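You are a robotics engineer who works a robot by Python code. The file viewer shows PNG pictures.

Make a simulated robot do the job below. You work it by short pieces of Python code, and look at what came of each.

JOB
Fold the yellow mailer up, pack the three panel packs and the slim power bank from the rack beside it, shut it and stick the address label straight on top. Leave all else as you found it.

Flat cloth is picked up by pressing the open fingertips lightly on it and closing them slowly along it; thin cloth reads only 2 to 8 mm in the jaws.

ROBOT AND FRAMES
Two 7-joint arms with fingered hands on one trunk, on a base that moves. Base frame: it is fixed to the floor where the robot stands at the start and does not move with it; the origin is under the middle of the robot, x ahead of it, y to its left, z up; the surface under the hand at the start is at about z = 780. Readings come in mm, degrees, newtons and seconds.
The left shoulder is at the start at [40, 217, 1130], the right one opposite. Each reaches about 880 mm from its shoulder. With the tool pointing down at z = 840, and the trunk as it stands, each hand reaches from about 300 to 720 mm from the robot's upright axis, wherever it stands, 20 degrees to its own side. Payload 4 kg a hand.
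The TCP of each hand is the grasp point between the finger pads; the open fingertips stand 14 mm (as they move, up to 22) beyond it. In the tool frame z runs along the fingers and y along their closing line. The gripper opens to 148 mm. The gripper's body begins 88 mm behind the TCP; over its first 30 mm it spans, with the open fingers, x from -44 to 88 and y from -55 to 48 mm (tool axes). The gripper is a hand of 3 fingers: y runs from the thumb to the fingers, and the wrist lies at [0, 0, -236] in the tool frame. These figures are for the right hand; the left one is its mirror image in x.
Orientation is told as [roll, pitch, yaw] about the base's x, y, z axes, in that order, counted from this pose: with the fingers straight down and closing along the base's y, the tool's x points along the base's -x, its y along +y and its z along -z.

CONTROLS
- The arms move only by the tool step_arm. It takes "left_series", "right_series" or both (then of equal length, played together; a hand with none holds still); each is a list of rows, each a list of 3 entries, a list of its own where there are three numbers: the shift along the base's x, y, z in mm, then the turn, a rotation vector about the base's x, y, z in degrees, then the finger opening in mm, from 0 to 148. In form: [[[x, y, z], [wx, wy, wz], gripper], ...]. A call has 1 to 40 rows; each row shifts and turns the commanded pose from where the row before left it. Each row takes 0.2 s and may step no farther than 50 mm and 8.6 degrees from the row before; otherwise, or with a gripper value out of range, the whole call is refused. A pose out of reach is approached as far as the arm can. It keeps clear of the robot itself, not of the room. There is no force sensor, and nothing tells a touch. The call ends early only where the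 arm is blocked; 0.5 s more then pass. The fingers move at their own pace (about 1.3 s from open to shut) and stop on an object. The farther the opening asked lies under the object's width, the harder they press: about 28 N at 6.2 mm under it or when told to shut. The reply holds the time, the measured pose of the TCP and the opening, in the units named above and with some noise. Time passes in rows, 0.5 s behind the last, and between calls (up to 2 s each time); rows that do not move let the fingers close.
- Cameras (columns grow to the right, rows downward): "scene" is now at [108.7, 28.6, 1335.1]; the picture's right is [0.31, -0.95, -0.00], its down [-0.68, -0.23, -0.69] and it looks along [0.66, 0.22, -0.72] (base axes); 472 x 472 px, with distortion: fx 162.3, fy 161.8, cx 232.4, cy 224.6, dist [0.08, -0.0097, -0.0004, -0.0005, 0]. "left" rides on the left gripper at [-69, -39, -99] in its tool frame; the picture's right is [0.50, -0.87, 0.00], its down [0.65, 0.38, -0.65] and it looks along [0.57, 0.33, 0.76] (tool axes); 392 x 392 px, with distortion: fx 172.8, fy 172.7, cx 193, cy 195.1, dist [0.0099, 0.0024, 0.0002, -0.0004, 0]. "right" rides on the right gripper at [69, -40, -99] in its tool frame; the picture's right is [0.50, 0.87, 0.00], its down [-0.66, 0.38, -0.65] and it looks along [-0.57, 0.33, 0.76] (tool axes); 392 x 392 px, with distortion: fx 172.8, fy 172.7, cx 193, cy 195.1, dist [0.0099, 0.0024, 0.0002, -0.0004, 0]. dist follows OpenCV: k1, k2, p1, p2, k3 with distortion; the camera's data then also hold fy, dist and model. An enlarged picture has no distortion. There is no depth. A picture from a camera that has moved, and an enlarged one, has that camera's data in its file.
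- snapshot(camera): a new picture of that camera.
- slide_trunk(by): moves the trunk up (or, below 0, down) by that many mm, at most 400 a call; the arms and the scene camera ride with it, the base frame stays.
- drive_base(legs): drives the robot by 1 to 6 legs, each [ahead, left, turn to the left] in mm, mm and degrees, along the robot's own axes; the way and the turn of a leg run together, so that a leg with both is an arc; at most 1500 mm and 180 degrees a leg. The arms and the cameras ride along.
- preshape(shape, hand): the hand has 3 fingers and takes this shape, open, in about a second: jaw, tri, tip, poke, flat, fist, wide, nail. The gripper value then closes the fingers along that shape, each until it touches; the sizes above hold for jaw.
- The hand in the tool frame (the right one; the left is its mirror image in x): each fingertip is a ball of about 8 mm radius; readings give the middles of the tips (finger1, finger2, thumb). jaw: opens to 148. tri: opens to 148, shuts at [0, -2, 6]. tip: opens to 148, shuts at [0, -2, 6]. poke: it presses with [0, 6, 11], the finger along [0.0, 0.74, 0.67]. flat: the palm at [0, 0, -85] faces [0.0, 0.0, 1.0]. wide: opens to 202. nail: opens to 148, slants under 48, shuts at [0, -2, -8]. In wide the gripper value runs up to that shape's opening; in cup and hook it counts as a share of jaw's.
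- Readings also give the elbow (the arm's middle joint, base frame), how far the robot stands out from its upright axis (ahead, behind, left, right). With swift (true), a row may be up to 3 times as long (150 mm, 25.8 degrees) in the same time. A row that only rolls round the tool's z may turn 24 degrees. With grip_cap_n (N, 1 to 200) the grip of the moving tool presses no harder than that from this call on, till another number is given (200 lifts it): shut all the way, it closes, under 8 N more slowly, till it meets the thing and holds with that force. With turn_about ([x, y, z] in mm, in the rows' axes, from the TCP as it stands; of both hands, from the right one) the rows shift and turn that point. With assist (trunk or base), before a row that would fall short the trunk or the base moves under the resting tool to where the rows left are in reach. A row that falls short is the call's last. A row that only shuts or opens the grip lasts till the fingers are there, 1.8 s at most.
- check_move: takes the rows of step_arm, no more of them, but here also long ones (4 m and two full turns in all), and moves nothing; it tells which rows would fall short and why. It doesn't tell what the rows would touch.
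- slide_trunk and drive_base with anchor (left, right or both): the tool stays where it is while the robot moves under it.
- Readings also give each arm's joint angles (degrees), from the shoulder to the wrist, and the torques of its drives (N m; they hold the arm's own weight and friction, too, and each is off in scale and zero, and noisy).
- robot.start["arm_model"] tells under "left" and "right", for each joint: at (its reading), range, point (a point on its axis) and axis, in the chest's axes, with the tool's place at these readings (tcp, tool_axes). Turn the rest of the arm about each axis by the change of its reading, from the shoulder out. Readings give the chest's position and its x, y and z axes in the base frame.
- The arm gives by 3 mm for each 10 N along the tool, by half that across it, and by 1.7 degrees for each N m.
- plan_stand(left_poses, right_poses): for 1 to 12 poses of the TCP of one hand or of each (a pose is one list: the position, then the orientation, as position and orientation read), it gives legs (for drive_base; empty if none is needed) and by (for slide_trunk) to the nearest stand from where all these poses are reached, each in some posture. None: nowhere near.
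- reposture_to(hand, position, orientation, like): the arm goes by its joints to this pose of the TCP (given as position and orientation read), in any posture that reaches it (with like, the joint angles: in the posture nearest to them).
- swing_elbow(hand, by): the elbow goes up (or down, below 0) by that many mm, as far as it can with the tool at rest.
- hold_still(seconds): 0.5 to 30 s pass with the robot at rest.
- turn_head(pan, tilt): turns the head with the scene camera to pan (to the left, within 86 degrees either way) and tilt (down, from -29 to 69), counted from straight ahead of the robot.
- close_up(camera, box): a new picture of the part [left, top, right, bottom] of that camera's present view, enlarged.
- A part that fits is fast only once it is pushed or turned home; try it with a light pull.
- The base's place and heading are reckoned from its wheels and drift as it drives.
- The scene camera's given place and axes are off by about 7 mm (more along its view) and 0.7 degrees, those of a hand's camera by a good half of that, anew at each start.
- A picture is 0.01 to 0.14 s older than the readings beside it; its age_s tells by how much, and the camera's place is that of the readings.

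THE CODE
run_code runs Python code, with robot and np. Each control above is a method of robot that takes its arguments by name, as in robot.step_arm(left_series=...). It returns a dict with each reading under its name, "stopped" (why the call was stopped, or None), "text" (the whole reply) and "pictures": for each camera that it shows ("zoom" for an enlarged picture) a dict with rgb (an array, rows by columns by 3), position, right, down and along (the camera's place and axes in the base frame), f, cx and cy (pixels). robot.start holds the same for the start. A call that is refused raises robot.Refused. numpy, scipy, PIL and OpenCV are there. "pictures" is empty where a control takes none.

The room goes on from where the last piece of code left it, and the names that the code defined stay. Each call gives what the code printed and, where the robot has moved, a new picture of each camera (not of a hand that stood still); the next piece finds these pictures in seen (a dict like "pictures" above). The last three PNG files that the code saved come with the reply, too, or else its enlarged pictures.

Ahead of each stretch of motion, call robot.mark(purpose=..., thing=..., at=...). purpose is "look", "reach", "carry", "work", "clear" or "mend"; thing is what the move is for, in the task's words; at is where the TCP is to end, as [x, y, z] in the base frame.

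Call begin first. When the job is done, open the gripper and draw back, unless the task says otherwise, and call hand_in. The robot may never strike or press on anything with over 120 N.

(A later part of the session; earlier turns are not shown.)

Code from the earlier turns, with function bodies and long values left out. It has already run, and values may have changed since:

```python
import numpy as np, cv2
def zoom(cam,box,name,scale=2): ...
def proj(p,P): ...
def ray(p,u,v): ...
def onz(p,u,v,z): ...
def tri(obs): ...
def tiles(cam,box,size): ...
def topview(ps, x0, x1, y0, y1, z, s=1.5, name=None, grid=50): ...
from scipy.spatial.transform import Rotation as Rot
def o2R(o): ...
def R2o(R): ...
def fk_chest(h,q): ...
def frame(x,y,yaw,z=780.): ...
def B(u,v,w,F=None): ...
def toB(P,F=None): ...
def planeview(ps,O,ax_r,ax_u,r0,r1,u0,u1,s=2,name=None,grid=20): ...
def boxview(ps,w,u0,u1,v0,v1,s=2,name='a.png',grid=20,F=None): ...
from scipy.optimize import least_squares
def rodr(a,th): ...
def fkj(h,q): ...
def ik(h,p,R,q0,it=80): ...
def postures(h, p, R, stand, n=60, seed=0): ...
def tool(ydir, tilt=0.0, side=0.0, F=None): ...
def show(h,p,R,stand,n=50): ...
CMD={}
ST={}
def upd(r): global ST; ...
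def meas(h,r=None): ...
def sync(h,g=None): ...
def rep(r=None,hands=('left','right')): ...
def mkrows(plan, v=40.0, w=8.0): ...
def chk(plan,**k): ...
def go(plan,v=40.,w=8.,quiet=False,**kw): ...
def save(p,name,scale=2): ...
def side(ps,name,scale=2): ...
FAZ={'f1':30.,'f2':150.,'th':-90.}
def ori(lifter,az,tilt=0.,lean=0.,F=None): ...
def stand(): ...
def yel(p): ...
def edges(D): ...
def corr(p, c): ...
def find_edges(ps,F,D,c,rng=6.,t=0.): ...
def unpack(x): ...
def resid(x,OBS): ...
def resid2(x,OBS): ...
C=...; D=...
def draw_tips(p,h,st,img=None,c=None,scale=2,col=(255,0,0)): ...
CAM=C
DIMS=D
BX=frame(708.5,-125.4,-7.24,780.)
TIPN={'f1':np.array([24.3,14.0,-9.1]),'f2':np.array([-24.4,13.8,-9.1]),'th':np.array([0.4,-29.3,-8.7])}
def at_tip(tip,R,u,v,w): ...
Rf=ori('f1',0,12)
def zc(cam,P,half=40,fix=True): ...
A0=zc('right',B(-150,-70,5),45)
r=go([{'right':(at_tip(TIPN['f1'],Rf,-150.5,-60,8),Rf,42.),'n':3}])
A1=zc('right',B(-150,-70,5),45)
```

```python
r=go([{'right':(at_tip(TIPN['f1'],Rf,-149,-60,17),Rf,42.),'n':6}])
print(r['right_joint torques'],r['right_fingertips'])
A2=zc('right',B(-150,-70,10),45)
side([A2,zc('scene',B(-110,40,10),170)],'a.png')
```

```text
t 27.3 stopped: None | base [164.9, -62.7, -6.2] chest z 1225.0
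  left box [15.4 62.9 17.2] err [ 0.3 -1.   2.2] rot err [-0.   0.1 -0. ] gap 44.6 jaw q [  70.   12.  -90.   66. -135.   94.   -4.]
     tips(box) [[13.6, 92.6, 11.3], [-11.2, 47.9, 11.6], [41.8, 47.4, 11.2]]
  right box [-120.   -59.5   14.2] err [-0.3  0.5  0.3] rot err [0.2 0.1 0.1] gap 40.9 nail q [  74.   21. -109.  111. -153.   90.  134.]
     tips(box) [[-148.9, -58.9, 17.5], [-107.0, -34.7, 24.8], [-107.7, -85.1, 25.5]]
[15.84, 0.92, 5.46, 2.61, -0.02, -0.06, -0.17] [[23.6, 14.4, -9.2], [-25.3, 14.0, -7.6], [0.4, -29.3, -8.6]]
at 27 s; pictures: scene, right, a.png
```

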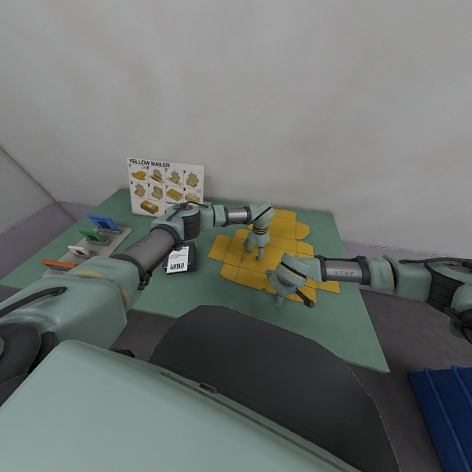

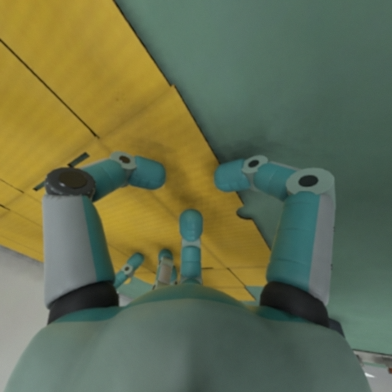

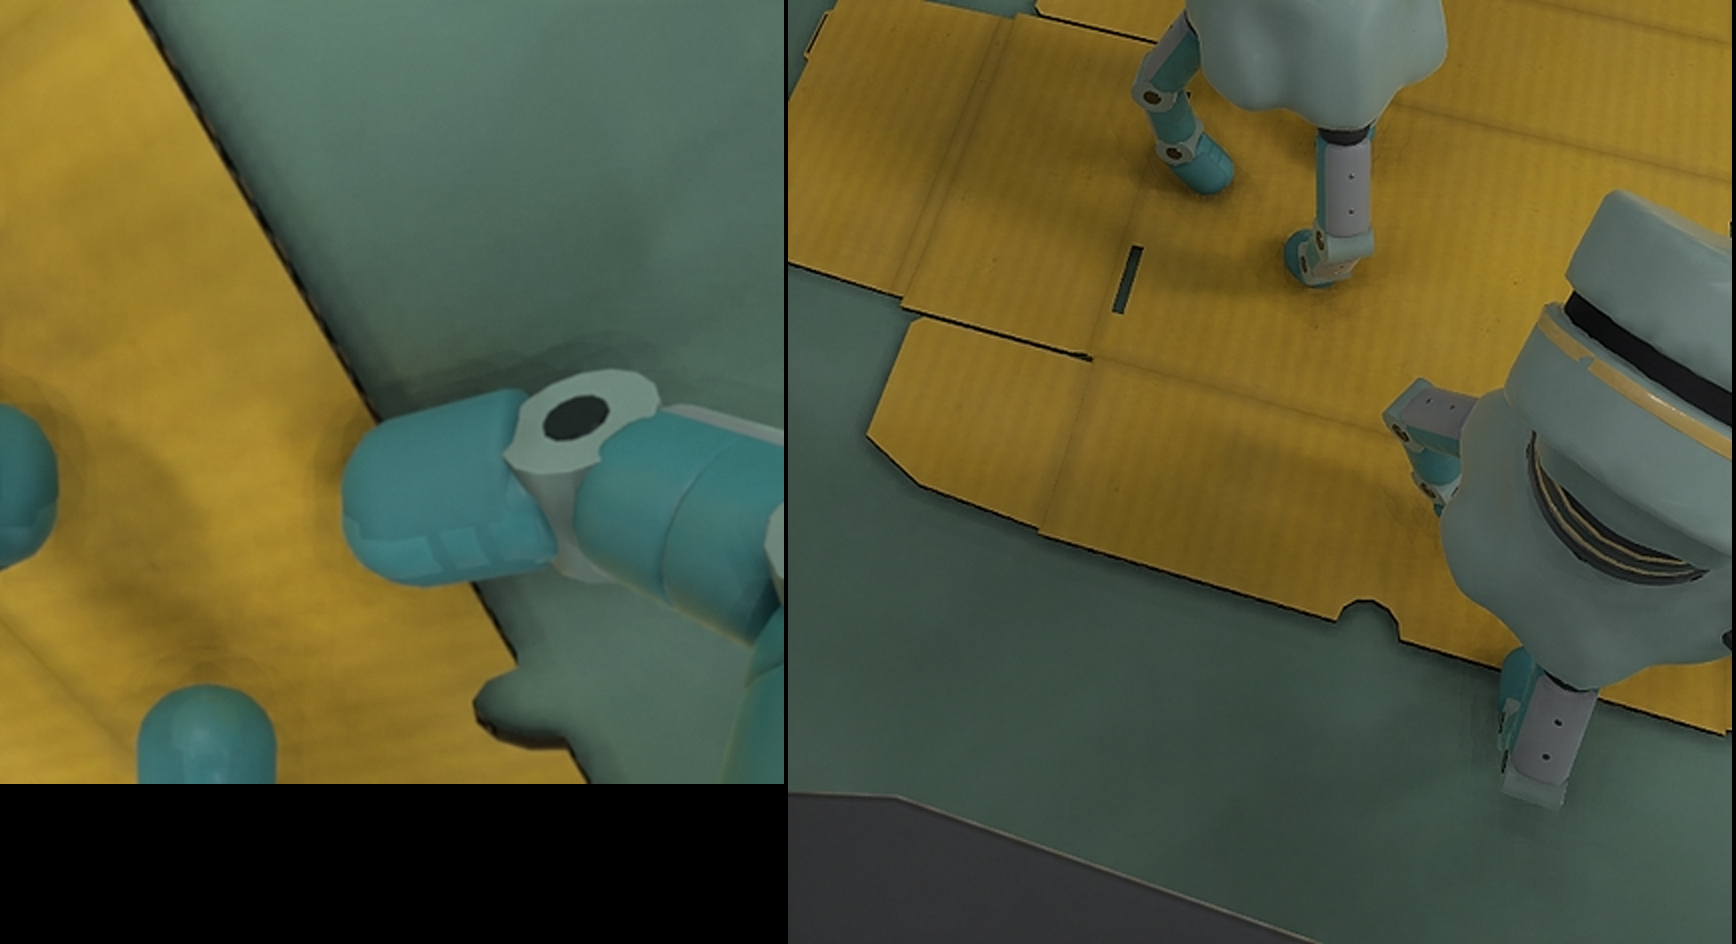

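```python
def ctiles(cam,box,size): return [corr(p,CAM[cam]) for p in tiles(cam,box,size)]
S6=ctiles('scene',[180,190,472,440],110)
t=topview(S6,300,1150,-700,400,780,s=1.0,name='a.png')
pS0=corr(robot.start['pictures']['scene'],CAM['scene']); pS6=corr(robot.snapshot(camera='scene')['pictures']['scene'],CAM['scene'])
for nm,p,uv in [('bin0',pS0,(441,369)),('bin0',pS0,(466,440)),('bin6',pS6,(407,372)),('bin6',pS6,(438,471)),('bin6',pS6,(472,367)),('corner0',pS0,(440,328)),('corner6',pS6,(390,371))]:
    print(nm,uv,[np.round(onz(p,*uv,z)[:2]).tolist() for z in (0,150,300,780)])
save(corr(robot.close_up(camera='scene',box=[300,260,472,472])['pictures']['zoom'],CAM['scene']),'b.png')
save(robot.start['pictures']['left'],'c.png',2.5)
```

```text
bin0 (441, 369) [[608.0, -1064.0], [552.0, -941.0], [496.0, -818.0], [318.0, -425.0]]
bin0 (466, 440) [[340.0, -1039.0], [315.0, -919.0], [289.0, -799.0], [207.0, -415.0]]
bin6 (407, 372) [[612.0, -1069.0], [577.0, -962.0], [542.0, -855.0], [431.0, -513.0]]
bin6 (438, 471) [[261.0, -1022.0], [263.0, -920.0], [265.0, -818.0], [271.0, -492.0]]
bin6 (472, 367) [[734.0, -1451.0], [686.0, -1304.0], [638.0, -1157.0], [486.0, -687.0]]
corner0 (440, 328) [[856.0, -1165.0], [772.0, -1031.0], [689.0, -896.0], [421.0, -467.0]]
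corner6 (390, 371) [[592.0, -974.0], [559.0, -877.0], [527.0, -780.0], [422.0, -470.0]]
at 27 s; pictures: a.png, b.png, c.png
```

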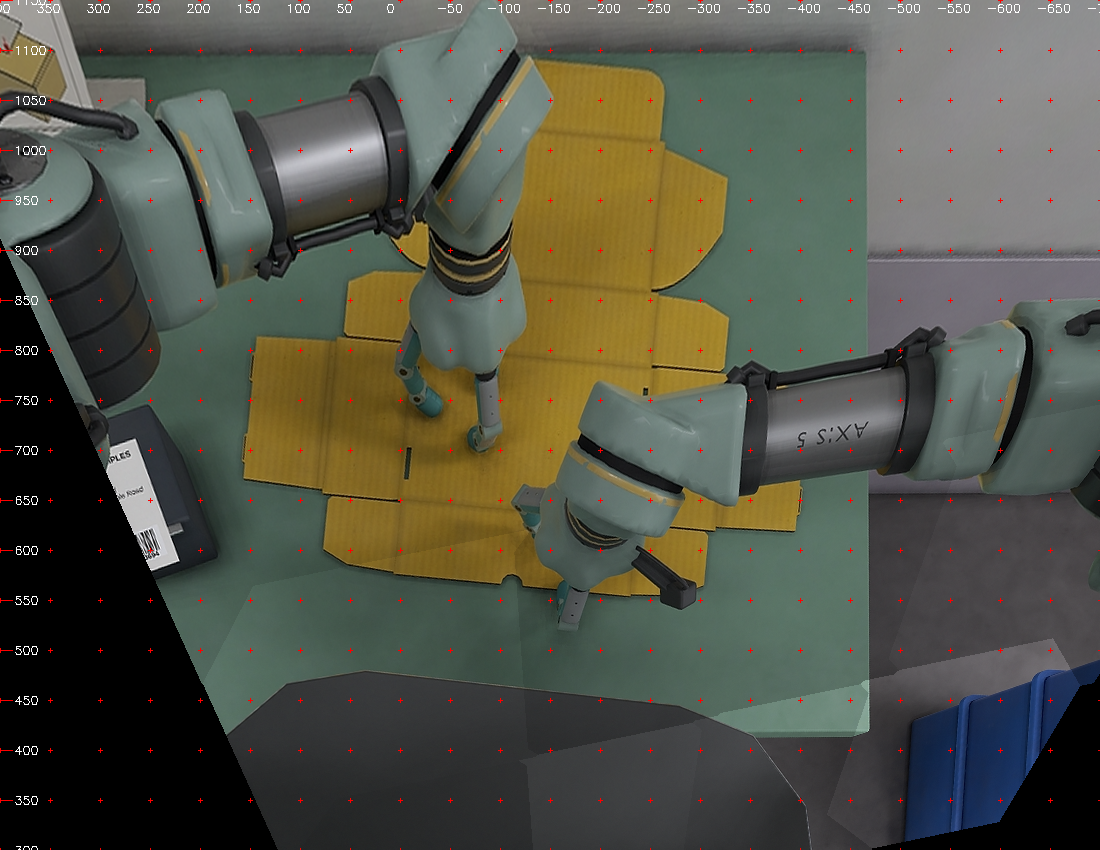

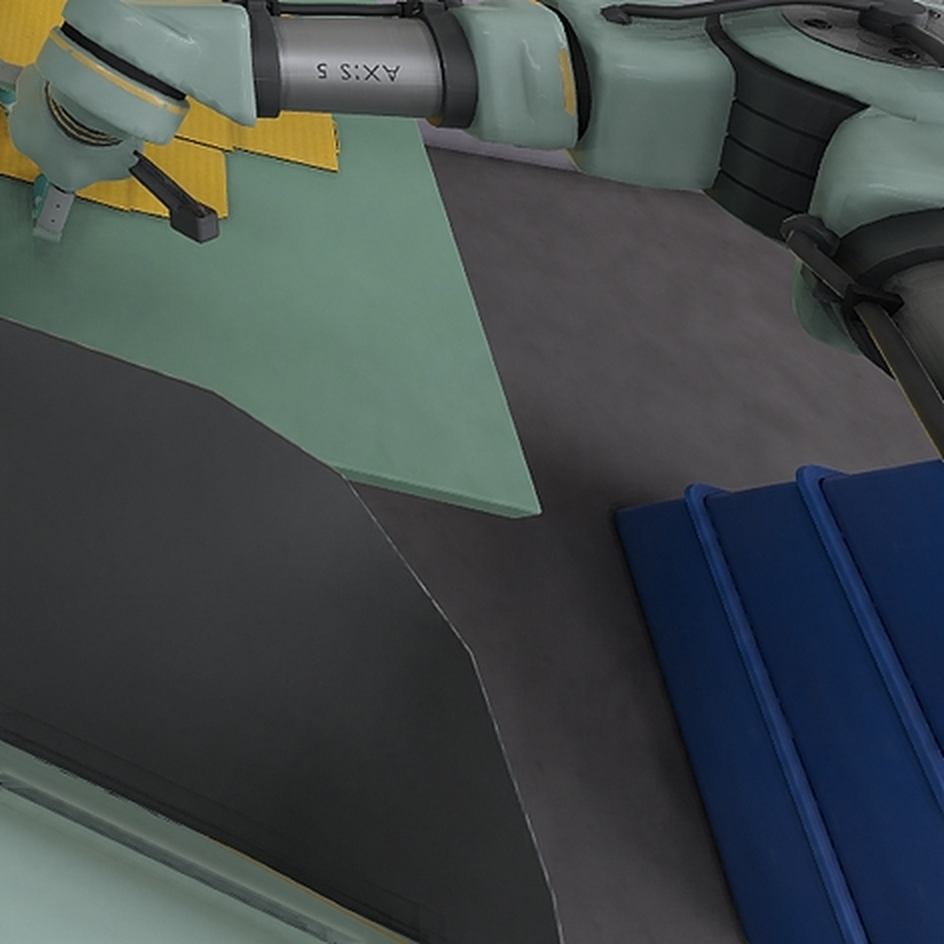

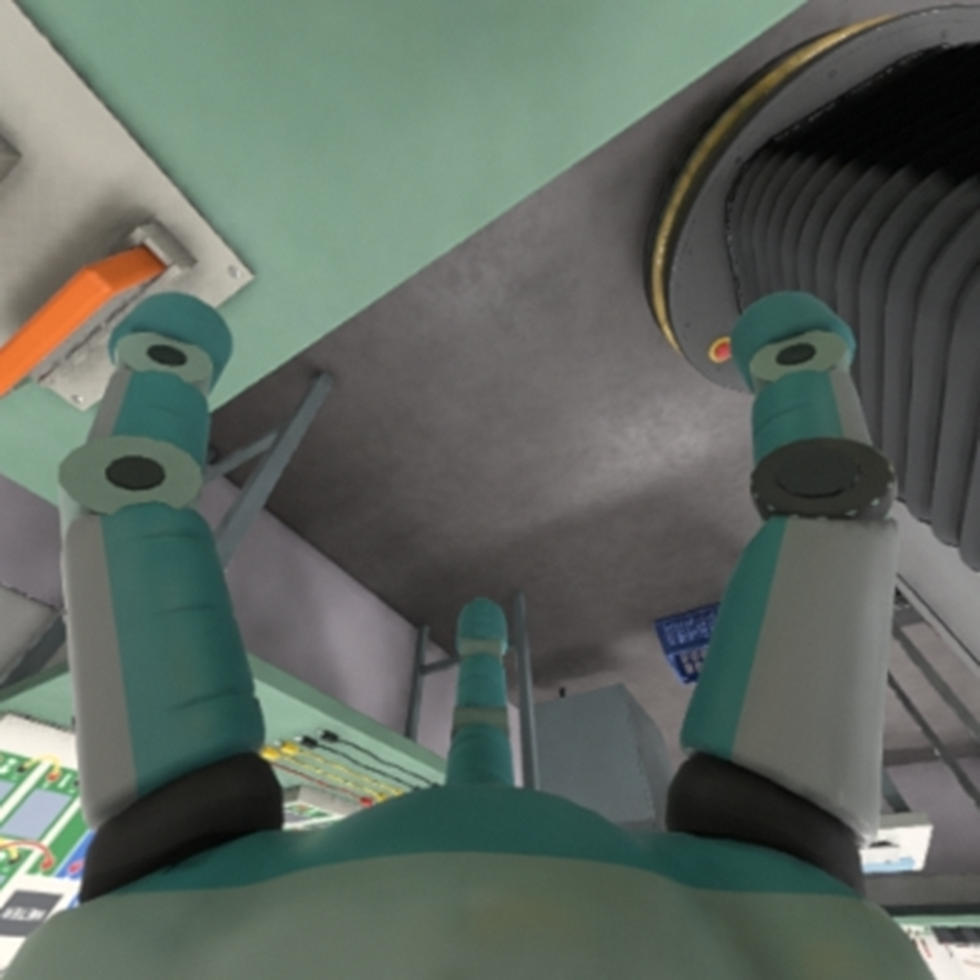

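```python
def orid(lifter,d,z,F=None):
    """tool z along z, and the hand's middle lying from the named tip toward d (box frame)"""
    F=F or BX
    z=np.array(z,float); z/=np.linalg.norm(z); d=np.array(d,float); d-=z*(d@z); d/=np.linalg.norm(d)
    a=np.radians(FAZ[lifter]+180); dt=np.array([np.cos(a),np.sin(a),0]); zt=np.array([0,0,1.])
    return F['R']@np.stack([d,np.cross(z,d),z],1)@np.stack([dt,np.cross(zt,dt),zt],1).T
def tipj(l,g):
    r=g/2+8; a=np.radians(FAZ[l]); return np.array([r*np.cos(a),r*np.sin(a),6.])
def wall_pose(sgn,th,F,l='th',g=50,rho=68,v=-100,psi=0,al=0,gap=10.5):
    # sgn=+1 back wall, -1 front wall
    t=np.radians(th); e=np.array([sgn*np.cos(t),0,np.sin(t)]); n=np.array([-sgn*np.sin(t),0,np.cos(t)])
    tip=np.array([sgn*76.5,v,1.5])+rho*e-gap*n
    z=np.array([0,1.,0])+np.tan(np.radians(psi))*e-np.tan(np.radians(al))*n
    R=orid(l,n,z,F); return B(*tip,F)-R@tipj(l,g),R
def to_now(p,R,stand_new):
    c=ST['robot x, y, heading']; Fn=frame(*stand_new[:3],0); Fc=frame(c[0],c[1],c[2],0)
    q=Fc['o']+Fc['R']@((p-Fn['o'])@Fn['R']); q[2]+=ST['chest position'][2]-stand_new[3]
    return q,Fc['R']@Fn['R'].T@R
def chk_poses(h,poses,stand_new=None,g=50):
    p,R=CMD[h][0],CMD[h][1]; rows=[]
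    for q,S in poses:
        if stand_new is not None: q,S=to_now(q,S,stand_new)
        rows.append([(q-p).tolist(),np.degrees(Rot.from_matrix(S@R.T).as_rotvec()).tolist(),g]); p,R=q,S
    try: return robot.check_move(**{h+'_series':rows})['text']
    except robot.Refused as e: return 'refused '+str(e)
def track(h,poses,stand_new,q0):
    F=frame(*stand_new); q=np.array(q0,float); out=[]
    for p,R in poses:
        q,ok=ik(h,(p-F['o'])@F['R'],F['R'].T@R,q); out.append((ok,q.copy(),fkj(h,q)[2][3]))
    return out
Fc=frame(575,-328,-30)
for stn in [(140,-280,0,1200),(140,-230,-8,1170)]:
  for l in ('th','f1','f2'):
    ps=[(B(0,-300,200,Fc),wall_pose(1,0,Fc,l,al=40)[1])]+[wall_pose(1,th,Fc,l,al=5) for th in (0,30,60,90,115)]
    print(stn,l,chk_poses('right',ps,stn).split('\nright fingertips')[0])
    print('    ',[ (ok,np.round(q).astype(int).tolist()) for ok,q,e in track('right',ps,stn,ST['right_joint angles'])[1::2]])
```

```text
(140, -280, 0, 1200) th every row is in reach
     [(True, [33, 51, -72, 74, -6, 51, 29]), (True, [13, 54, -48, 97, -11, 32, -22]), (True, [-5, 44, -30, 100, -31, 36, -71])]
(140, -280, 0, 1200) f1 right hand would fall short: row 1, 2, 3, 4, 5, 6 (row 1: joint 5 at its end (1 is at the shoulder); short by 263.0 mm and 52.0 degrees; another posture of the arm reaches the last pose; with assist the robot looks for a place from which the rows are in reach)
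     [(True, [42, 52, -88, 73, 9, 53, -102]), (True, [22, 58, -63, 97, 9, 33, -159]), (True, [-11, 31, -11, 100, -65, 49, -170])]
(140, -280, 0, 1200) f2 right hand would fall short: row 1, 2, 3, 4, 5, 6 (row 1: joint 3, 5 at its end (1 is at the shoulder); short by 286.0 mm and 143.0 degrees; another posture of the arm reaches the last pose; with assist the robot looks for a place from which the rows are in reach)
     [(False, [86, -21, -145, 141, -162, 136, 146]), (False, [84, -21, -145, 142, -162, 145, 82]), (False, [74, -21, -145, 135, -162, 153, 14])]
(140, -230, -8, 1170) th every row is in reach
     [(True, [43, 47, -76, 66, -16, 59, 37]), (True, [27, 54, -56, 92, -20, 39, -11]), (True, [6, 47, -37, 98, -34, 41, -63])]
(140, -230, -8, 1170) f1 every row is in reach
     [(True, [54, 47, -98, 66, 3, 61, -95]), (True, [39, 57, -75, 92, 2, 40, -148]), (True, [1, 39, -22, 98, -56, 49, -170])]
(140, -230, -8, 1170) f2 right hand would fall short: row 1, 2 (row 1: joint 6, 7 at its end (1 is at the shoulder); short by 49.0 mm and 24.0 degrees; another posture of the arm reaches the last pose; with assist the robot looks for a place from which the rows are in reach)
     [(False, [-64, 145, 6, 87, 50, 98, 91]), (False, [-64, 145, 5, 102, 56, 97, 21]), (False, [-64, 145, 4, 112, 50, 108, -55])]
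at 27 s; pictures: scene
```

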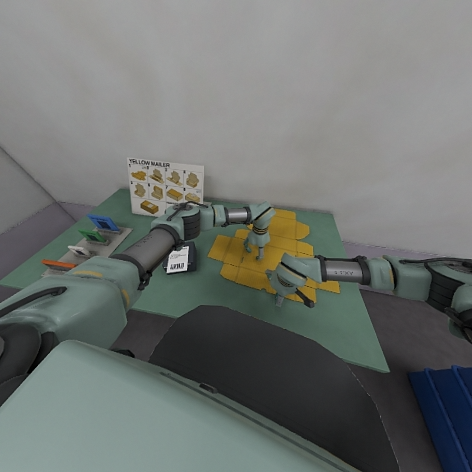

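```python
def short(t): return t.split('\nright fingertips')[0].split('\nleft fingertips')[0]
def back_poses(F,l='f1',al=8): 
    out=[]
    for th,roll in ((0,20),(30,36),(60,55),(90,75),(115,92)):
        p,R=wall_pose(1,th,F,l,al=0,rho=68,v=-104); tip=p+R@tipj(l,50)
        t=np.radians(roll); R=orid(l,[-np.sin(t),0,np.cos(t)],[0,1,-np.tan(np.radians(al*th/60))],F); out.append((tip-R@tipj(l,50),R))
    return out
def front_poses(F,l='th',al=8,psi=0):
    out=[]
    for th,roll in ((0,20),(30,36),(60,55),(90,75),(115,92)):
        p,R=wall_pose(-1,th,F,l,al=0,rho=62,v=-104); tip=p+R@tipj(l,50)
        t=np.radians(roll); R=orid(l,[np.sin(t),0,np.cos(t)],[np.tan(np.radians(psi)),1,-np.tan(np.radians(al*th/60))],F); out.append((tip-R@tipj(l,50),R))
    return out
for Fc in (frame(575,-328,-30),frame(555,-360,-15)):
  print('corner in box',toB([420,-468,780],Fc),'back tip',B(145,-104,0,Fc),'front tip',B(-139,-104,0,Fc),'side near',B(-71,-276,0,Fc),'ear',B(-140,-190,0,Fc))
  for stn in [(130,-280,0,1200),(100,-260,0,1150),(90,-220,-10,1130),(60,-260,0,1130)]:
    b=back_poses(Fc); f=front_poses(Fc)
    pre=[(B(0,-300,200,Fc),orid('f1',[0,0,1],[0,1,-1],Fc))]
    print(stn,'B:',short(chk_poses('right',pre+b,stn))[:200])
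    print(stn,'F:',short(chk_poses('right',[(B(-60,-300,200,Fc),orid('th',[0,0,1],[0,1,-1],Fc))]+f,stn))[:200])
    tb=track('right',pre+b,stn,[43,47,-76,66,-16,59,-90]); tf=track('right',f,stn,[20,47,-56,96,-16,59,40])
    print('    B',[ (ok,np.round(q).astype(int).tolist()) for ok,q,e in tb[1::4]])
    print('    F',[ (ok,np.round(q).astype(int).tolist()) for ok,q,e in tf[0::4]])
```

```text
corner in box [ -64.2 -198.7    0. ] back tip [ 648.6 -490.6  780. ] front tip [ 402.6 -348.6  780. ] side near [ 375.5 -531.5  780. ] ear [ 358.8 -422.5  780. ]
(130, -280, 0, 1200) B: right hand would fall short: row 1, 2 (row 1: joint 5 at its end (1 is at the shoulder); short by 235.0 mm and 46.0 degrees; another posture of the arm reaches the last pose; with assist the robot loo
(130, -280, 0, 1200) F: right hand would fall short: row 1, 2, 3, 4, 5, 6 (row 1: joint 4 at its end (1 is at the shoulder); short by 171.0 mm and 36.0 degrees; another posture of the arm reaches the last pose; with assist t
    B [(True, [22, 45, -50, 68, -25, 59, -105]), (True, [12, 60, -49, 112, -46, 17, -131])]
    F [(True, [-11, 48, -49, 110, -3, 28, 29]), (True, [21, 64, -70, 119, 42, 8, 89])]
(100, -260, 0, 1150) B: right hand would fall short: row 1 (row 1: joint 4 at its end (1 is at the shoulder); short by 192.0 mm and 35.0 degrees; another posture of the arm reaches the last pose; with assist the robot looks 
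(100, -260, 0, 1150) F: right hand would fall short: row 1, 2, 6 (row 1: joint 4 at its end (1 is at the shoulder); short by 169.0 mm and 33.0 degrees; another posture of the arm reaches the last pose; with assist the robot 
    B [(True, [38, 52, -72, 71, -5, 58, -111]), (True, [32, 67, -66, 113, -21, 15, -144])]
    F [(True, [-7, 53, -47, 117, 1, 23, 35]), (True, [37, 69, -80, 122, 42, 8, 97])]
(90, -220, -10, 1130) B: every row is in reach
(90, -220, -10, 1130) F: every row is in reach
    B [(True, [48, 40, -75, 55, -20, 69, -102]), (True, [46, 59, -72, 104, -39, 28, -130])]
    F [(True, [12, 56, -60, 114, -8, 27, 50]), (True, [66, 62, -105, 114, 18, 17, 124])]
(60, -260, 0, 1130) B: every row is in reach
(60, -260, 0, 1130) F: every row is in reach
    B [(True, [42, 48, -70, 64, -11, 59, -103]), (True, [40, 65, -69, 109, -31, 18, -131])]
    F [(True, [0, 54, -48, 117, 1, 20, 42]), (True, [53, 67, -91, 118, 41, 9, 105])]
corner in box [-102.4 -139.3    0. ] back tip [ 668.1 -498.   780. ] front tip [ 393.8 -424.5  780. ] side near [ 415.  -608.2  780. ] ear [ 370.6 -507.3  780. ]
(130, -280, 0, 1200) B: every row is in reach
(130, -280, 0, 1200) F: every row is in reach
    B [(True, [47, 37, -89, 37, -19, 95, -122]), (True, [39, 64, -78, 96, -24, 44, -163])]
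    F [(True, [3, 59, -60, 99, -17, 54, 36]), (True, [42, 68, -88, 105, -10, 36, 129])]
(100, -260, 0, 1150) B: every row is in reach
(100, -260, 0, 1150) F: every row is in reach
    B [(True, [52, 40, -88, 37, -22, 96, -116]), (True, [47, 66, -78, 96, -28, 48, -155])]
    F [(True, [8, 65, -59, 105, -14, 52, 42]), (True, [48, 71, -86, 106, -18, 40, 141])]
(90, -220, -10, 1130) B: right hand would fall short: row 2, 3 (row 2: the arm is stretched; short by 22.0 mm and 4.0 degrees; another posture of the arm reaches the last pose; with assist the robot looks for a place from whi
(90, -220, -10, 1130) F: every row is in reach
    B [(False, [59, 19, -70, 4, -58, 121, -121]), (False, [-27, -21, -145, 4, -162, 132, -170])]
    F [(True, [26, 61, -68, 98, -25, 60, 55]), (True, [61, 61, -92, 95, -28, 52, 147])]
(60, -260, 0, 1130) B: every row is in reach
(60, -260, 0, 1130) F: every row is in reach
    B [(False, [56, 27, -89, 11, -31, 115, -120]), (True, [52, 63, -77, 90, -32, 52, -150])]
    F [(True, [15, 65, -60, 104, -15, 51, 49]), (True, [56, 68, -89, 101, -20, 43, 147])]
at 27 s; pictures: scene
```

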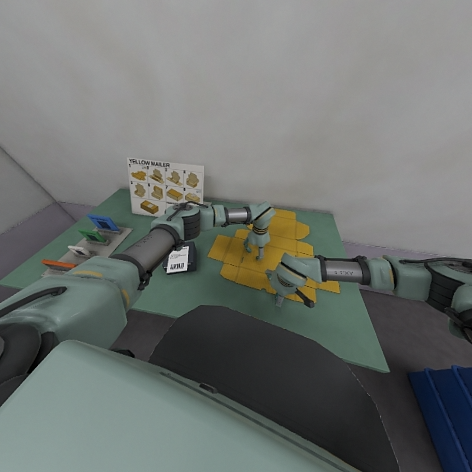

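```python
Z6=np.zeros(6)
def fit_flat(views,F0,sel=None,rngs=(9,3,1.5),verbose=True):
    F=frame(F0['o'][0],F0['o'][1],F0['yaw'],782.8); E=edges(DIMS)
    for rng in rngs:
        ob=[]
        for ps in views:
            for i,k,uv in find_edges(ps,F,DIMS,Z6,rng=rng):
                if sel is None or sel(E[i]): ob.append((i,onz(ps[k],uv[0],uv[1],782.8)))
        def f(y):
            G=frame(*y,782.8); return np.array([(toB(P,G)[:2]-E[i,:2])@E[i,2:] for i,P in ob])
        s=least_squares(f,[F['o'][0],F['o'][1],F['yaw']],loss='cauchy',f_scale=max(rng/3,0.5)); F=frame(*s.x,782.8)
    if verbose: print('fit',np.round(s.x,2),'n',len(ob),'med',round(float(np.median(np.abs(s.fun))),2))
    return frame(*s.x,780.)
S7=ctiles('scene',[190,195,350,320],60)
BX=fit_flat([S7],frame(711,-124,-5.5))
Fg=frame(560,-348,-20)
Rr=ori('f1',0,0)
def carry(h,F0,F1,p=None,R=None):
    p=CMD[h][0] if p is None else p; R=CMD[h][1] if R is None else R
    return B(*toB(p,F0),F1),F1['R']@F0['R'].T@R
pr=B(0,-68,3+8-8.7-2.5)
pl=[{'right':(B(-60,-64,25),ori('f1',0,5),42.)},{'right':(B(0,-68,12),Rr,42.),'n':2},{'right':(pr,Rr,42.),'n':3}]
robot.mark(purpose='reach',thing='base of the mailer',at=pr.tolist())
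go(pl)
print(ST['right_joint torques'],ST['left_joint torques'])
pl=[]
for k in np.linspace(0,1,13)[1:]:
    s=3*k*k-2*k**3; F=frame(*(BX['o'][:2]*(1-s)+Fg['o'][:2]*s),BX['yaw']*(1-s)+Fg['yaw']*s)
    pl.append({h:(*carry(h,BX,F),None) for h in ('left','right')})
chk(pl)
```

```text
fit [ 714.2 -125.9   -5.4] n 71 med 0.18
t 29.3 stopped: None | base [164.8, -62.7, -6.2] chest z 1226.8
  left box [11.8 63.6 18.1] err [0.4 0.2 3.1] rot err [0.  0.2 0.1] gap 44.2 jaw q [  70.   12.  -90.   66. -135.   94.   -4.]
     tips(box) [[12.4, 92.4, 12.6], [-15.2, 49.4, 12.5], [37.7, 47.3, 12.1]]
  right box [ -0.  -68.3   1.7] err [-0.  -0.3  1.9] rot err [0.1 0.3 0.1] gap 41.6 nail q [  74.   13. -103.   68. -122.   82.   93.]
     tips(box) [[-28.4, -68.7, 10.7], [13.8, -44.3, 10.3], [14.3, -93.1, 10.4]]
[17.0, 0.91, 4.5, -0.1, 0.04, -0.25, -0.24] [17.58, 0.02, 3.98, 0.13, -0.16, -0.27, -0.02]
12 rows: every row is in reach
left fingertips at the last pose, as now bent (base frame): [[603.0, -265.0, 789.0], [563.0, -296.0, 789.0], [611.0, -316.0, 789.0]]
right fingertips at the last pose, as now bent (base frame): [[509.0, -403.0, 789.0], [557.0, -395.0, 789.0], [541.0, -441.0, 789.0]]
at 29 s; pictures: scene, right, 236_zoom.png, 237_zoom.png, 238_zoom.png
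```

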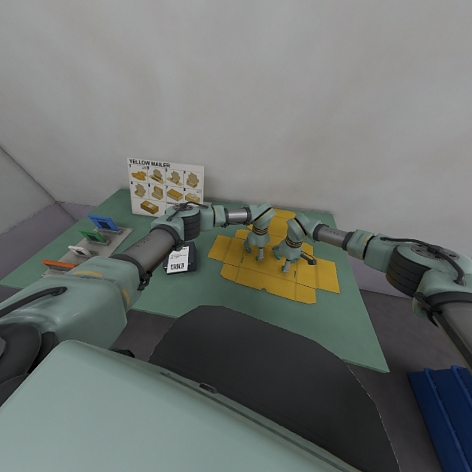

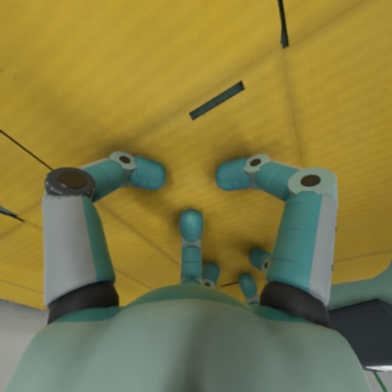

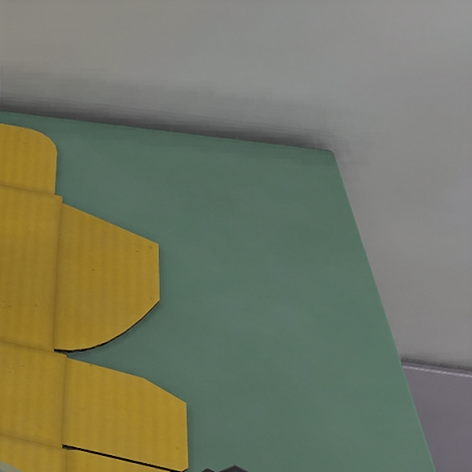

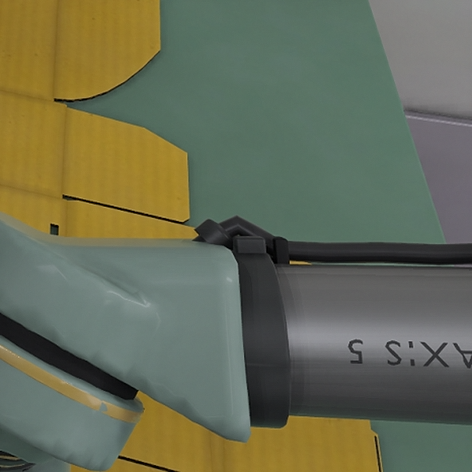

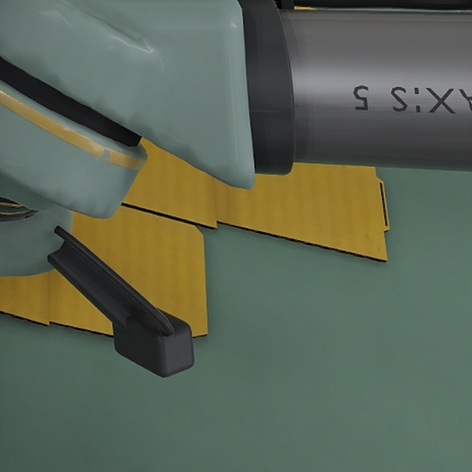

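```python
pl=[]
for k in np.linspace(0,1,17)[1:]:
    s=3*k*k-2*k**3; F=frame(*(BX['o'][:2]*(1-s)+Fg['o'][:2]*s),BX['yaw']*(1-s)+Fg['yaw']*s)
    pl.append({h:(*carry(h,BX,F),None) for h in ('left','right')})
robot.mark(purpose='carry',thing='yellow mailer blank (to the table corner, so its flaps overhang)',at=pl[-1]['right'][0].tolist())
BX=Fg
go(pl)
S8=ctiles('scene',[225,225,440,400],75)
BX=fit_flat([S8],Fg,rngs=(14,5,2))
t=topview(S8,300,1000,-700,0,782.8,s=1.4,name='a.png')
```

```text
t 33.1 stopped: None | base [164.8, -62.7, -6.2] chest z 1225.3
  left box [11.2 64.4 18.7] err [-0.2  1.   3.7] rot err [0.2 0.1 0.1] gap 44.1 jaw q [  67.  -18.  -95.   56. -139.   96.    1.]
     tips(box) [[11.8, 94.0, 12.9], [-15.8, 50.2, 13.0], [37.1, 48.2, 12.7]]
  right box [  0.4 -68.4   0.3] err [ 0.4 -0.4  0.5] rot err [0.3 0.2 0.3] gap 41.6 nail q [  71.   56. -106.  109. -133.   76.  111.]
     tips(box) [[-29.2, -67.2, 8.6], [15.0, -44.2, 8.3], [14.6, -93.5, 8.2]]
fit [ 523.3 -312.9  -36.6] n 3 med 0.0
at 33 s; pictures: scene, right, left, a.png
```

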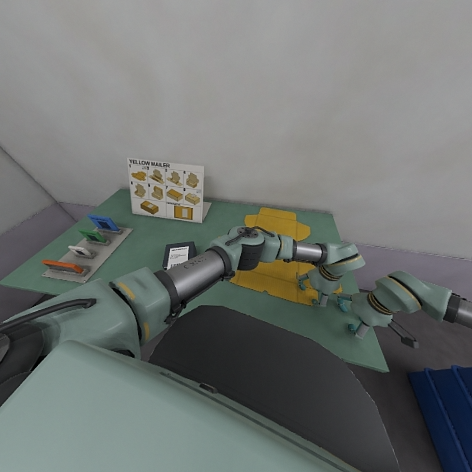

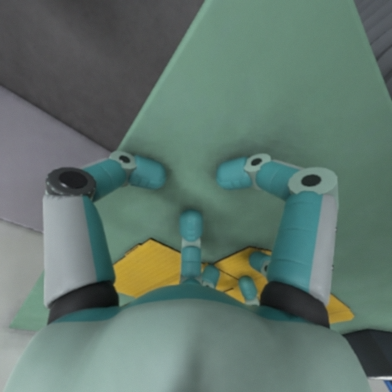

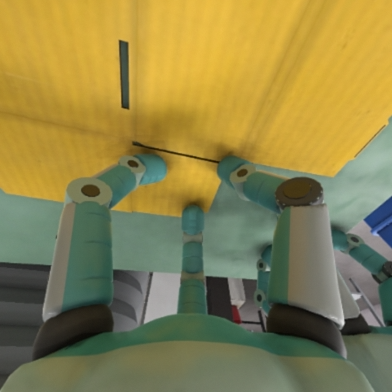

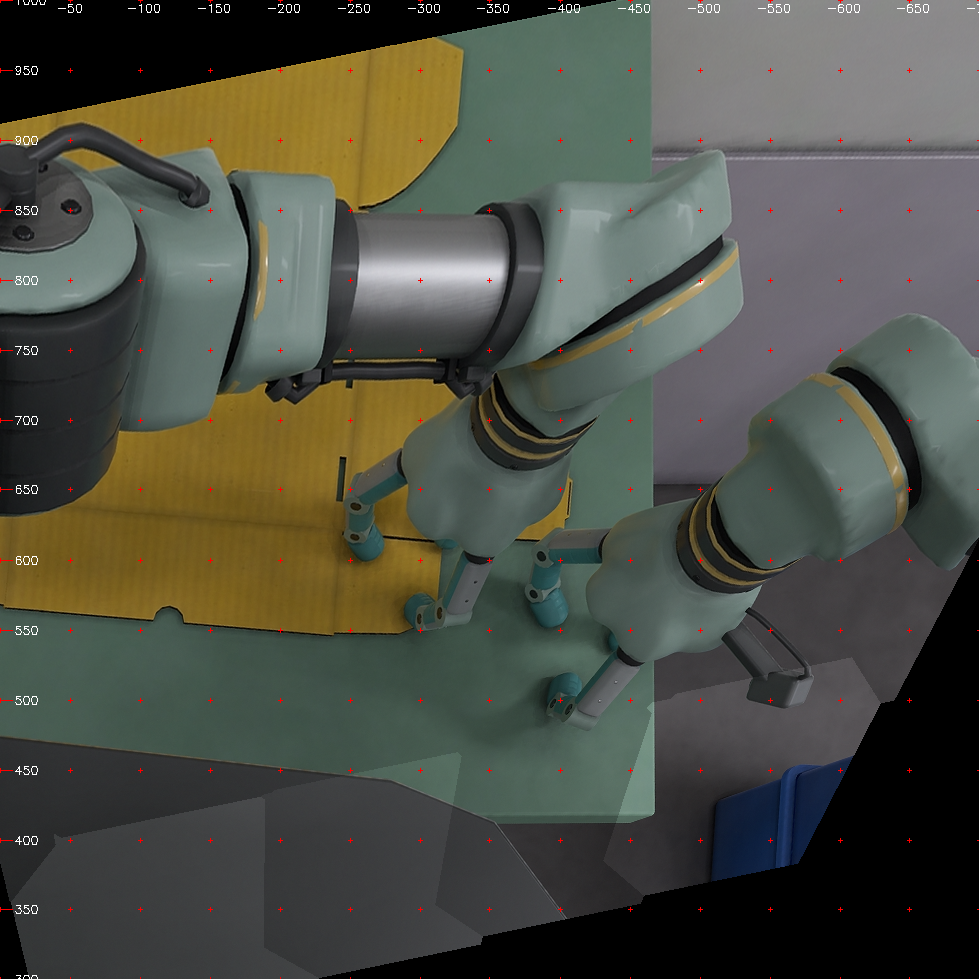

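```python
S8=ctiles('scene',[190,195,350,320],60); L8=ctiles('left',[0,0,392,280],140)
BX=fit_flat([S8,L8],frame(707,-134,-4.5),rngs=(12,5,2))
def rel(n): return None
TH=lambda g: tipj('th',g)
Rl=ori('th',-90,17,12); Rr=ori('th',90,17,-10)
print(BX['R'].T@Rl[:,2],BX['R'].T@Rr[:,2])
for R,h in ((Rl,'left'),(Rr,'right')):
    print(h,[np.round(BX['R'].T@R@(tipj(l,50)-TH(50)),1) for l in ('f1','f2')])
PL=np.array([86.0,197.8,8.3]); PR=np.array([86.0,-199.0,8.3])
pl=[{'left':(CMD['left'][0]+[0,0,35],None,50.),'right':(CMD['right'][0]+[0,0,35],None,50.)},
    {'left':(at_tip(TH(50),Rl,98,212,40),Rl,50.),'right':(at_tip(TH(50),Rr,98,-212,40),Rr,50.)}]
chk(pl)
t=boxview(S8,2.8,-170,390,-300,300,s=1.6,name='a.png')
```

```text
fit [ 707.4 -133.3   -4.8] n 69 med 0.13
[ 0.2 -0.3 -0.9] [ 0.2  0.3 -0.9]
left [array([ 24.9, -47.3,  20.1]), array([-31. , -47.3,   8.2])]
right [array([-30.7,  47.3,   9.3]), array([25.6, 47.3, 19.2])]
18 rows: every row is in reach
left fingertips at the last pose, as now bent (base frame): [[790.0, 27.0, 828.0], [841.0, 23.0, 839.0], [822.0, 68.0, 821.0]]
right fingertips at the last pose, as now bent (base frame): [[760.0, -310.0, 843.0], [809.0, -315.0, 851.0], [784.0, -354.0, 834.0]]
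at 33 s; pictures: scene, a.png
```

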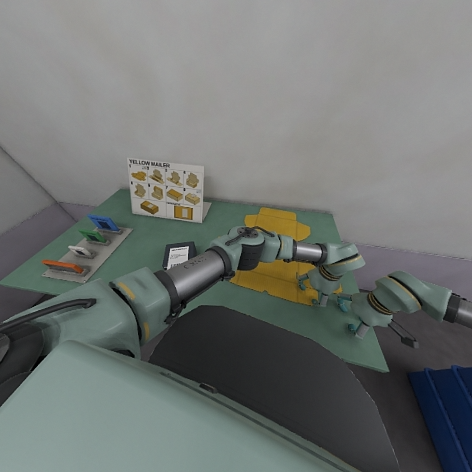

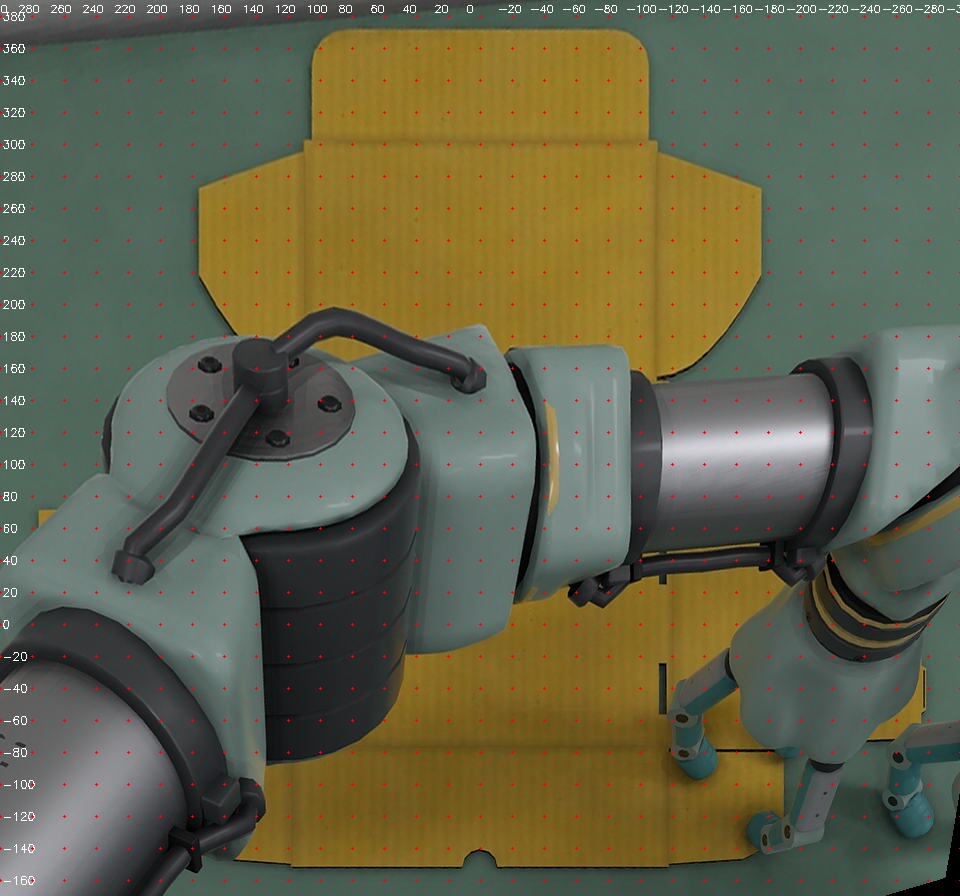

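```python
G=52.
robot.mark(purpose='mend',thing='yellow mailer blank (push it by its edges, as pressing did not drag it)',at=at_tip(TH(G),Rr,93,-206,8).tolist())
pl=[{'left':(CMD['left'][0]+[8,10,30],None,G),'right':(CMD['right'][0]+[8,3,35],None,G)},
    {'left':(at_tip(TH(G),Rl,96,208,35),Rl,G),'right':(at_tip(TH(G),Rr,96,-208,35),Rr,G),'w':8.5},
    {'left':(at_tip(TH(G),Rl,92,204,14),Rl,G),'right':(at_tip(TH(G),Rr,92,-204,14),Rr,G),'n':2},
    {'left':(at_tip(TH(G),Rl,90,202,7.3),Rl,G),'right':(at_tip(TH(G),Rr,90,-202,7.3),Rr,G),'n':2}]
go(pl)
side([zc('left',B(85,195,3),45),zc('right',B(85,-195,3),45)],'a.png')
```

```text
t 38.6 stopped: None | base [164.8, -62.7, -6.2] chest z 1225.6
  left box [ 87.9 172.5  24.6] err [1.1 1.3 2. ] rot err [ 0.4 -0.4  0.1] gap 51.6 jaw q [  52.   25.  -51.   67. -147.   88.   92.]
     tips(box) [[60.3, 155.2, 18.0], [117.6, 154.9, 30.0], [91.1, 202.3, 9.2]]
  right box [  88.4 -172.    23.8] err [ 1.1 -0.8  1.1] rot err [ 0.2 -0.  -0.1] gap 52.2 nail q [  69.   28.  -87.   58. -109.   68.   95.]
     tips(box) [[57.3, -157.6, 29.9], [114.9, -157.2, 39.3], [88.6, -206.3, 19.1]]
at 39 s; pictures: scene, right, left, a.png
```

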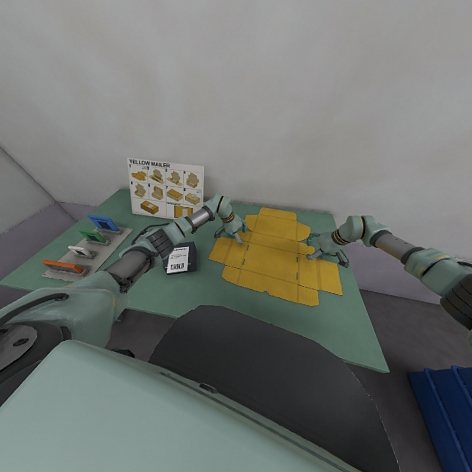

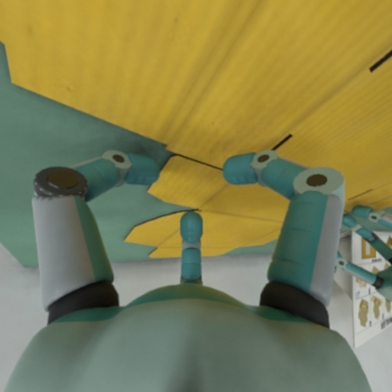

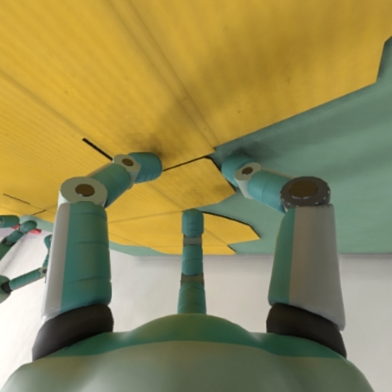

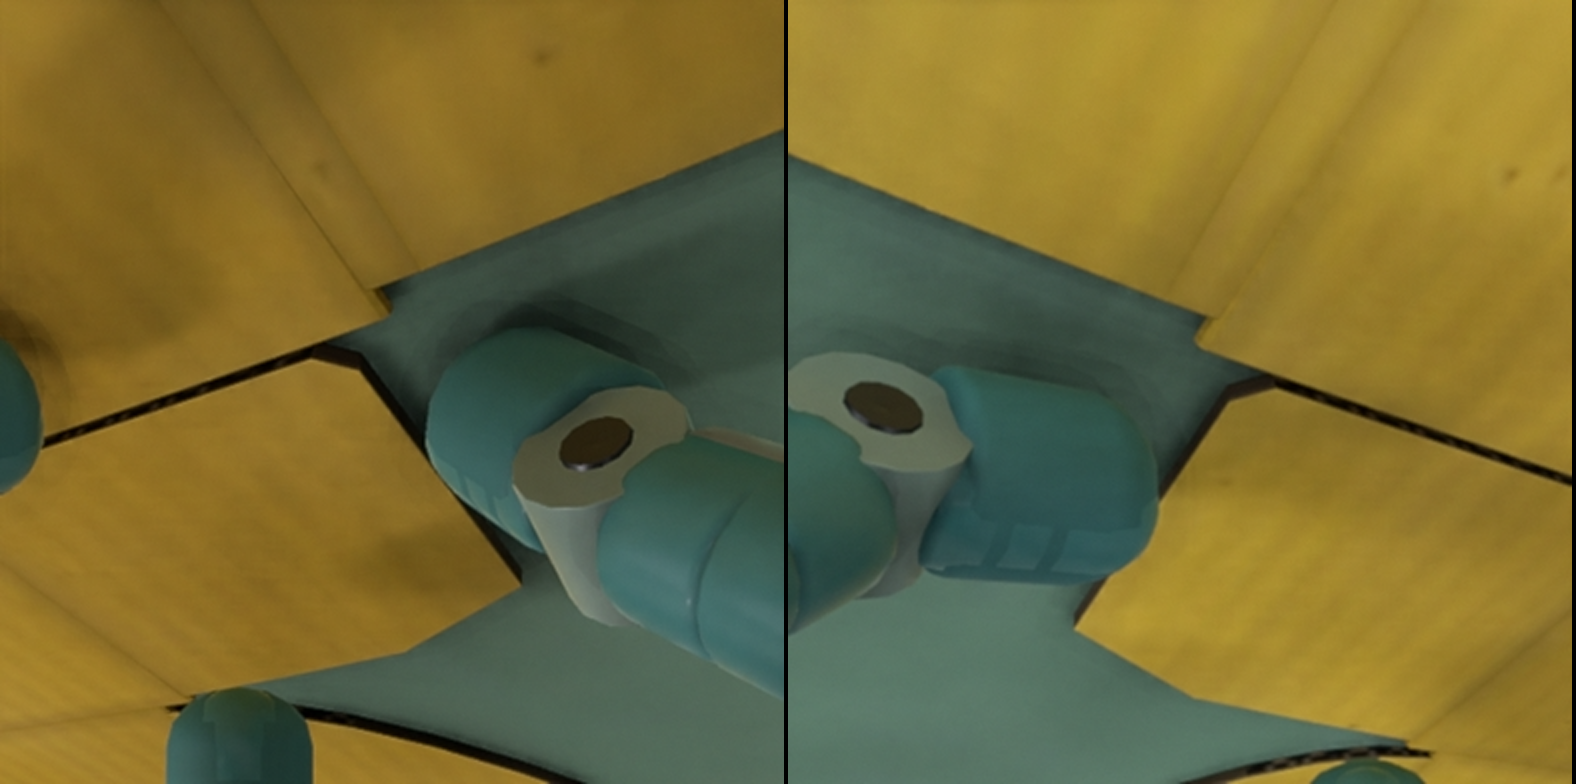

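```python
TR=np.array(ST['right_fingertips'][2]); TL=np.array(ST['left_fingertips'][2]); print(TR,TL)
F0=BX; RlB=F0['R'].T@Rl; RrB=F0['R'].T@Rr
def push_pose(s):
    s1=1-(1-s)**2.0
    F=frame(F0['o'][0]*(1-s1)+Fg['o'][0]*s1,F0['o'][1]*(1-s)+Fg['o'][1]*s,F0['yaw']*(1-s1)+Fg['yaw']*s1)
    pr=B(84.3,-197.8,7.2,F); pr[2]-=np.clip((-476-pr[1])*0.3,0,3.5)
    R1=F['R']@RlB; R2=F['R']@RrB
    return F,{'left':(B(84.3,196.5,8.2,F)-R1@TL,R1,G),'right':(pr-R2@TR,R2,G)}
pl=[{'right':(at_tip(TR,Rr,89,-203,7.2),Rr,G),'n':2},dict(push_pose(0)[1],n=2)]
ss=[0.01,0.03,0.06,0.10,0.15,0.20,0.26,0.32,0.38,0.43,0.46]
pl+=[push_pose(s)[1] for s in ss]
chk(pl+[push_pose(s)[1] for s in (0.6,0.8,1)])
robot.mark(purpose='carry',thing='yellow mailer blank (to the table corner, so its flaps overhang)',at=push_pose(1)[1]['right'][0].tolist())
BX=push_pose(0.46)[0]
go(pl)
S8=ctiles('scene',[205,205,400,360],70)
print(BX['o'],BX['yaw']); Fm=fit_flat([S8],BX,rngs=(12,5,2))
side([zc('left',B(85,195,3),45),zc('right',B(85,-195,3),45)],'a.png')
```

```text
[  0.5 -34.1  -5.6] [ -0.1 -33.    6.6]
21 rows: every row is in reach
left fingertips at the last pose, as now bent (base frame): [[661.0, -225.0, 796.0], [715.0, -245.0, 809.0], [707.0, -191.0, 788.0]]
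right fingertips at the last pose, as now bent (base frame): [[559.0, -507.0, 794.0], [613.0, -527.0, 804.0], [572.0, -563.0, 784.0]]
t 42.1 stopped: None | base [164.8, -62.7, -6.2] chest z 1225.7
  left box [ 81.4 169.6  24.9] err [0.3 2.8 1.1] rot err [ 0.2 -0.3  0.3] gap 52.5 jaw q [  53.   20.  -64.   81. -147.   88.  105.]
     tips(box) [[53.9, 152.2, 18.5], [111.2, 152.1, 30.3], [85.1, 201.1, 9.8]]
  right box [  83.7 -165.    13.2] err [-0.3 -1.5  1.4] rot err [ 0.2 -0.2  0.1] gap 51.8 nail q [  62.   56.  -88.   94. -119.   59.  120.]
     tips(box) [[52.6, -150.7, 19.2], [110.2, -150.1, 28.8], [84.9, -198.7, 9.0]]
[ 603.  -232.1  780. ] -15.557605781433114
fit [ 610.7 -222.9  -15.4] n 106 med 0.16
at 42 s; pictures: scene, right, left, a.png
```

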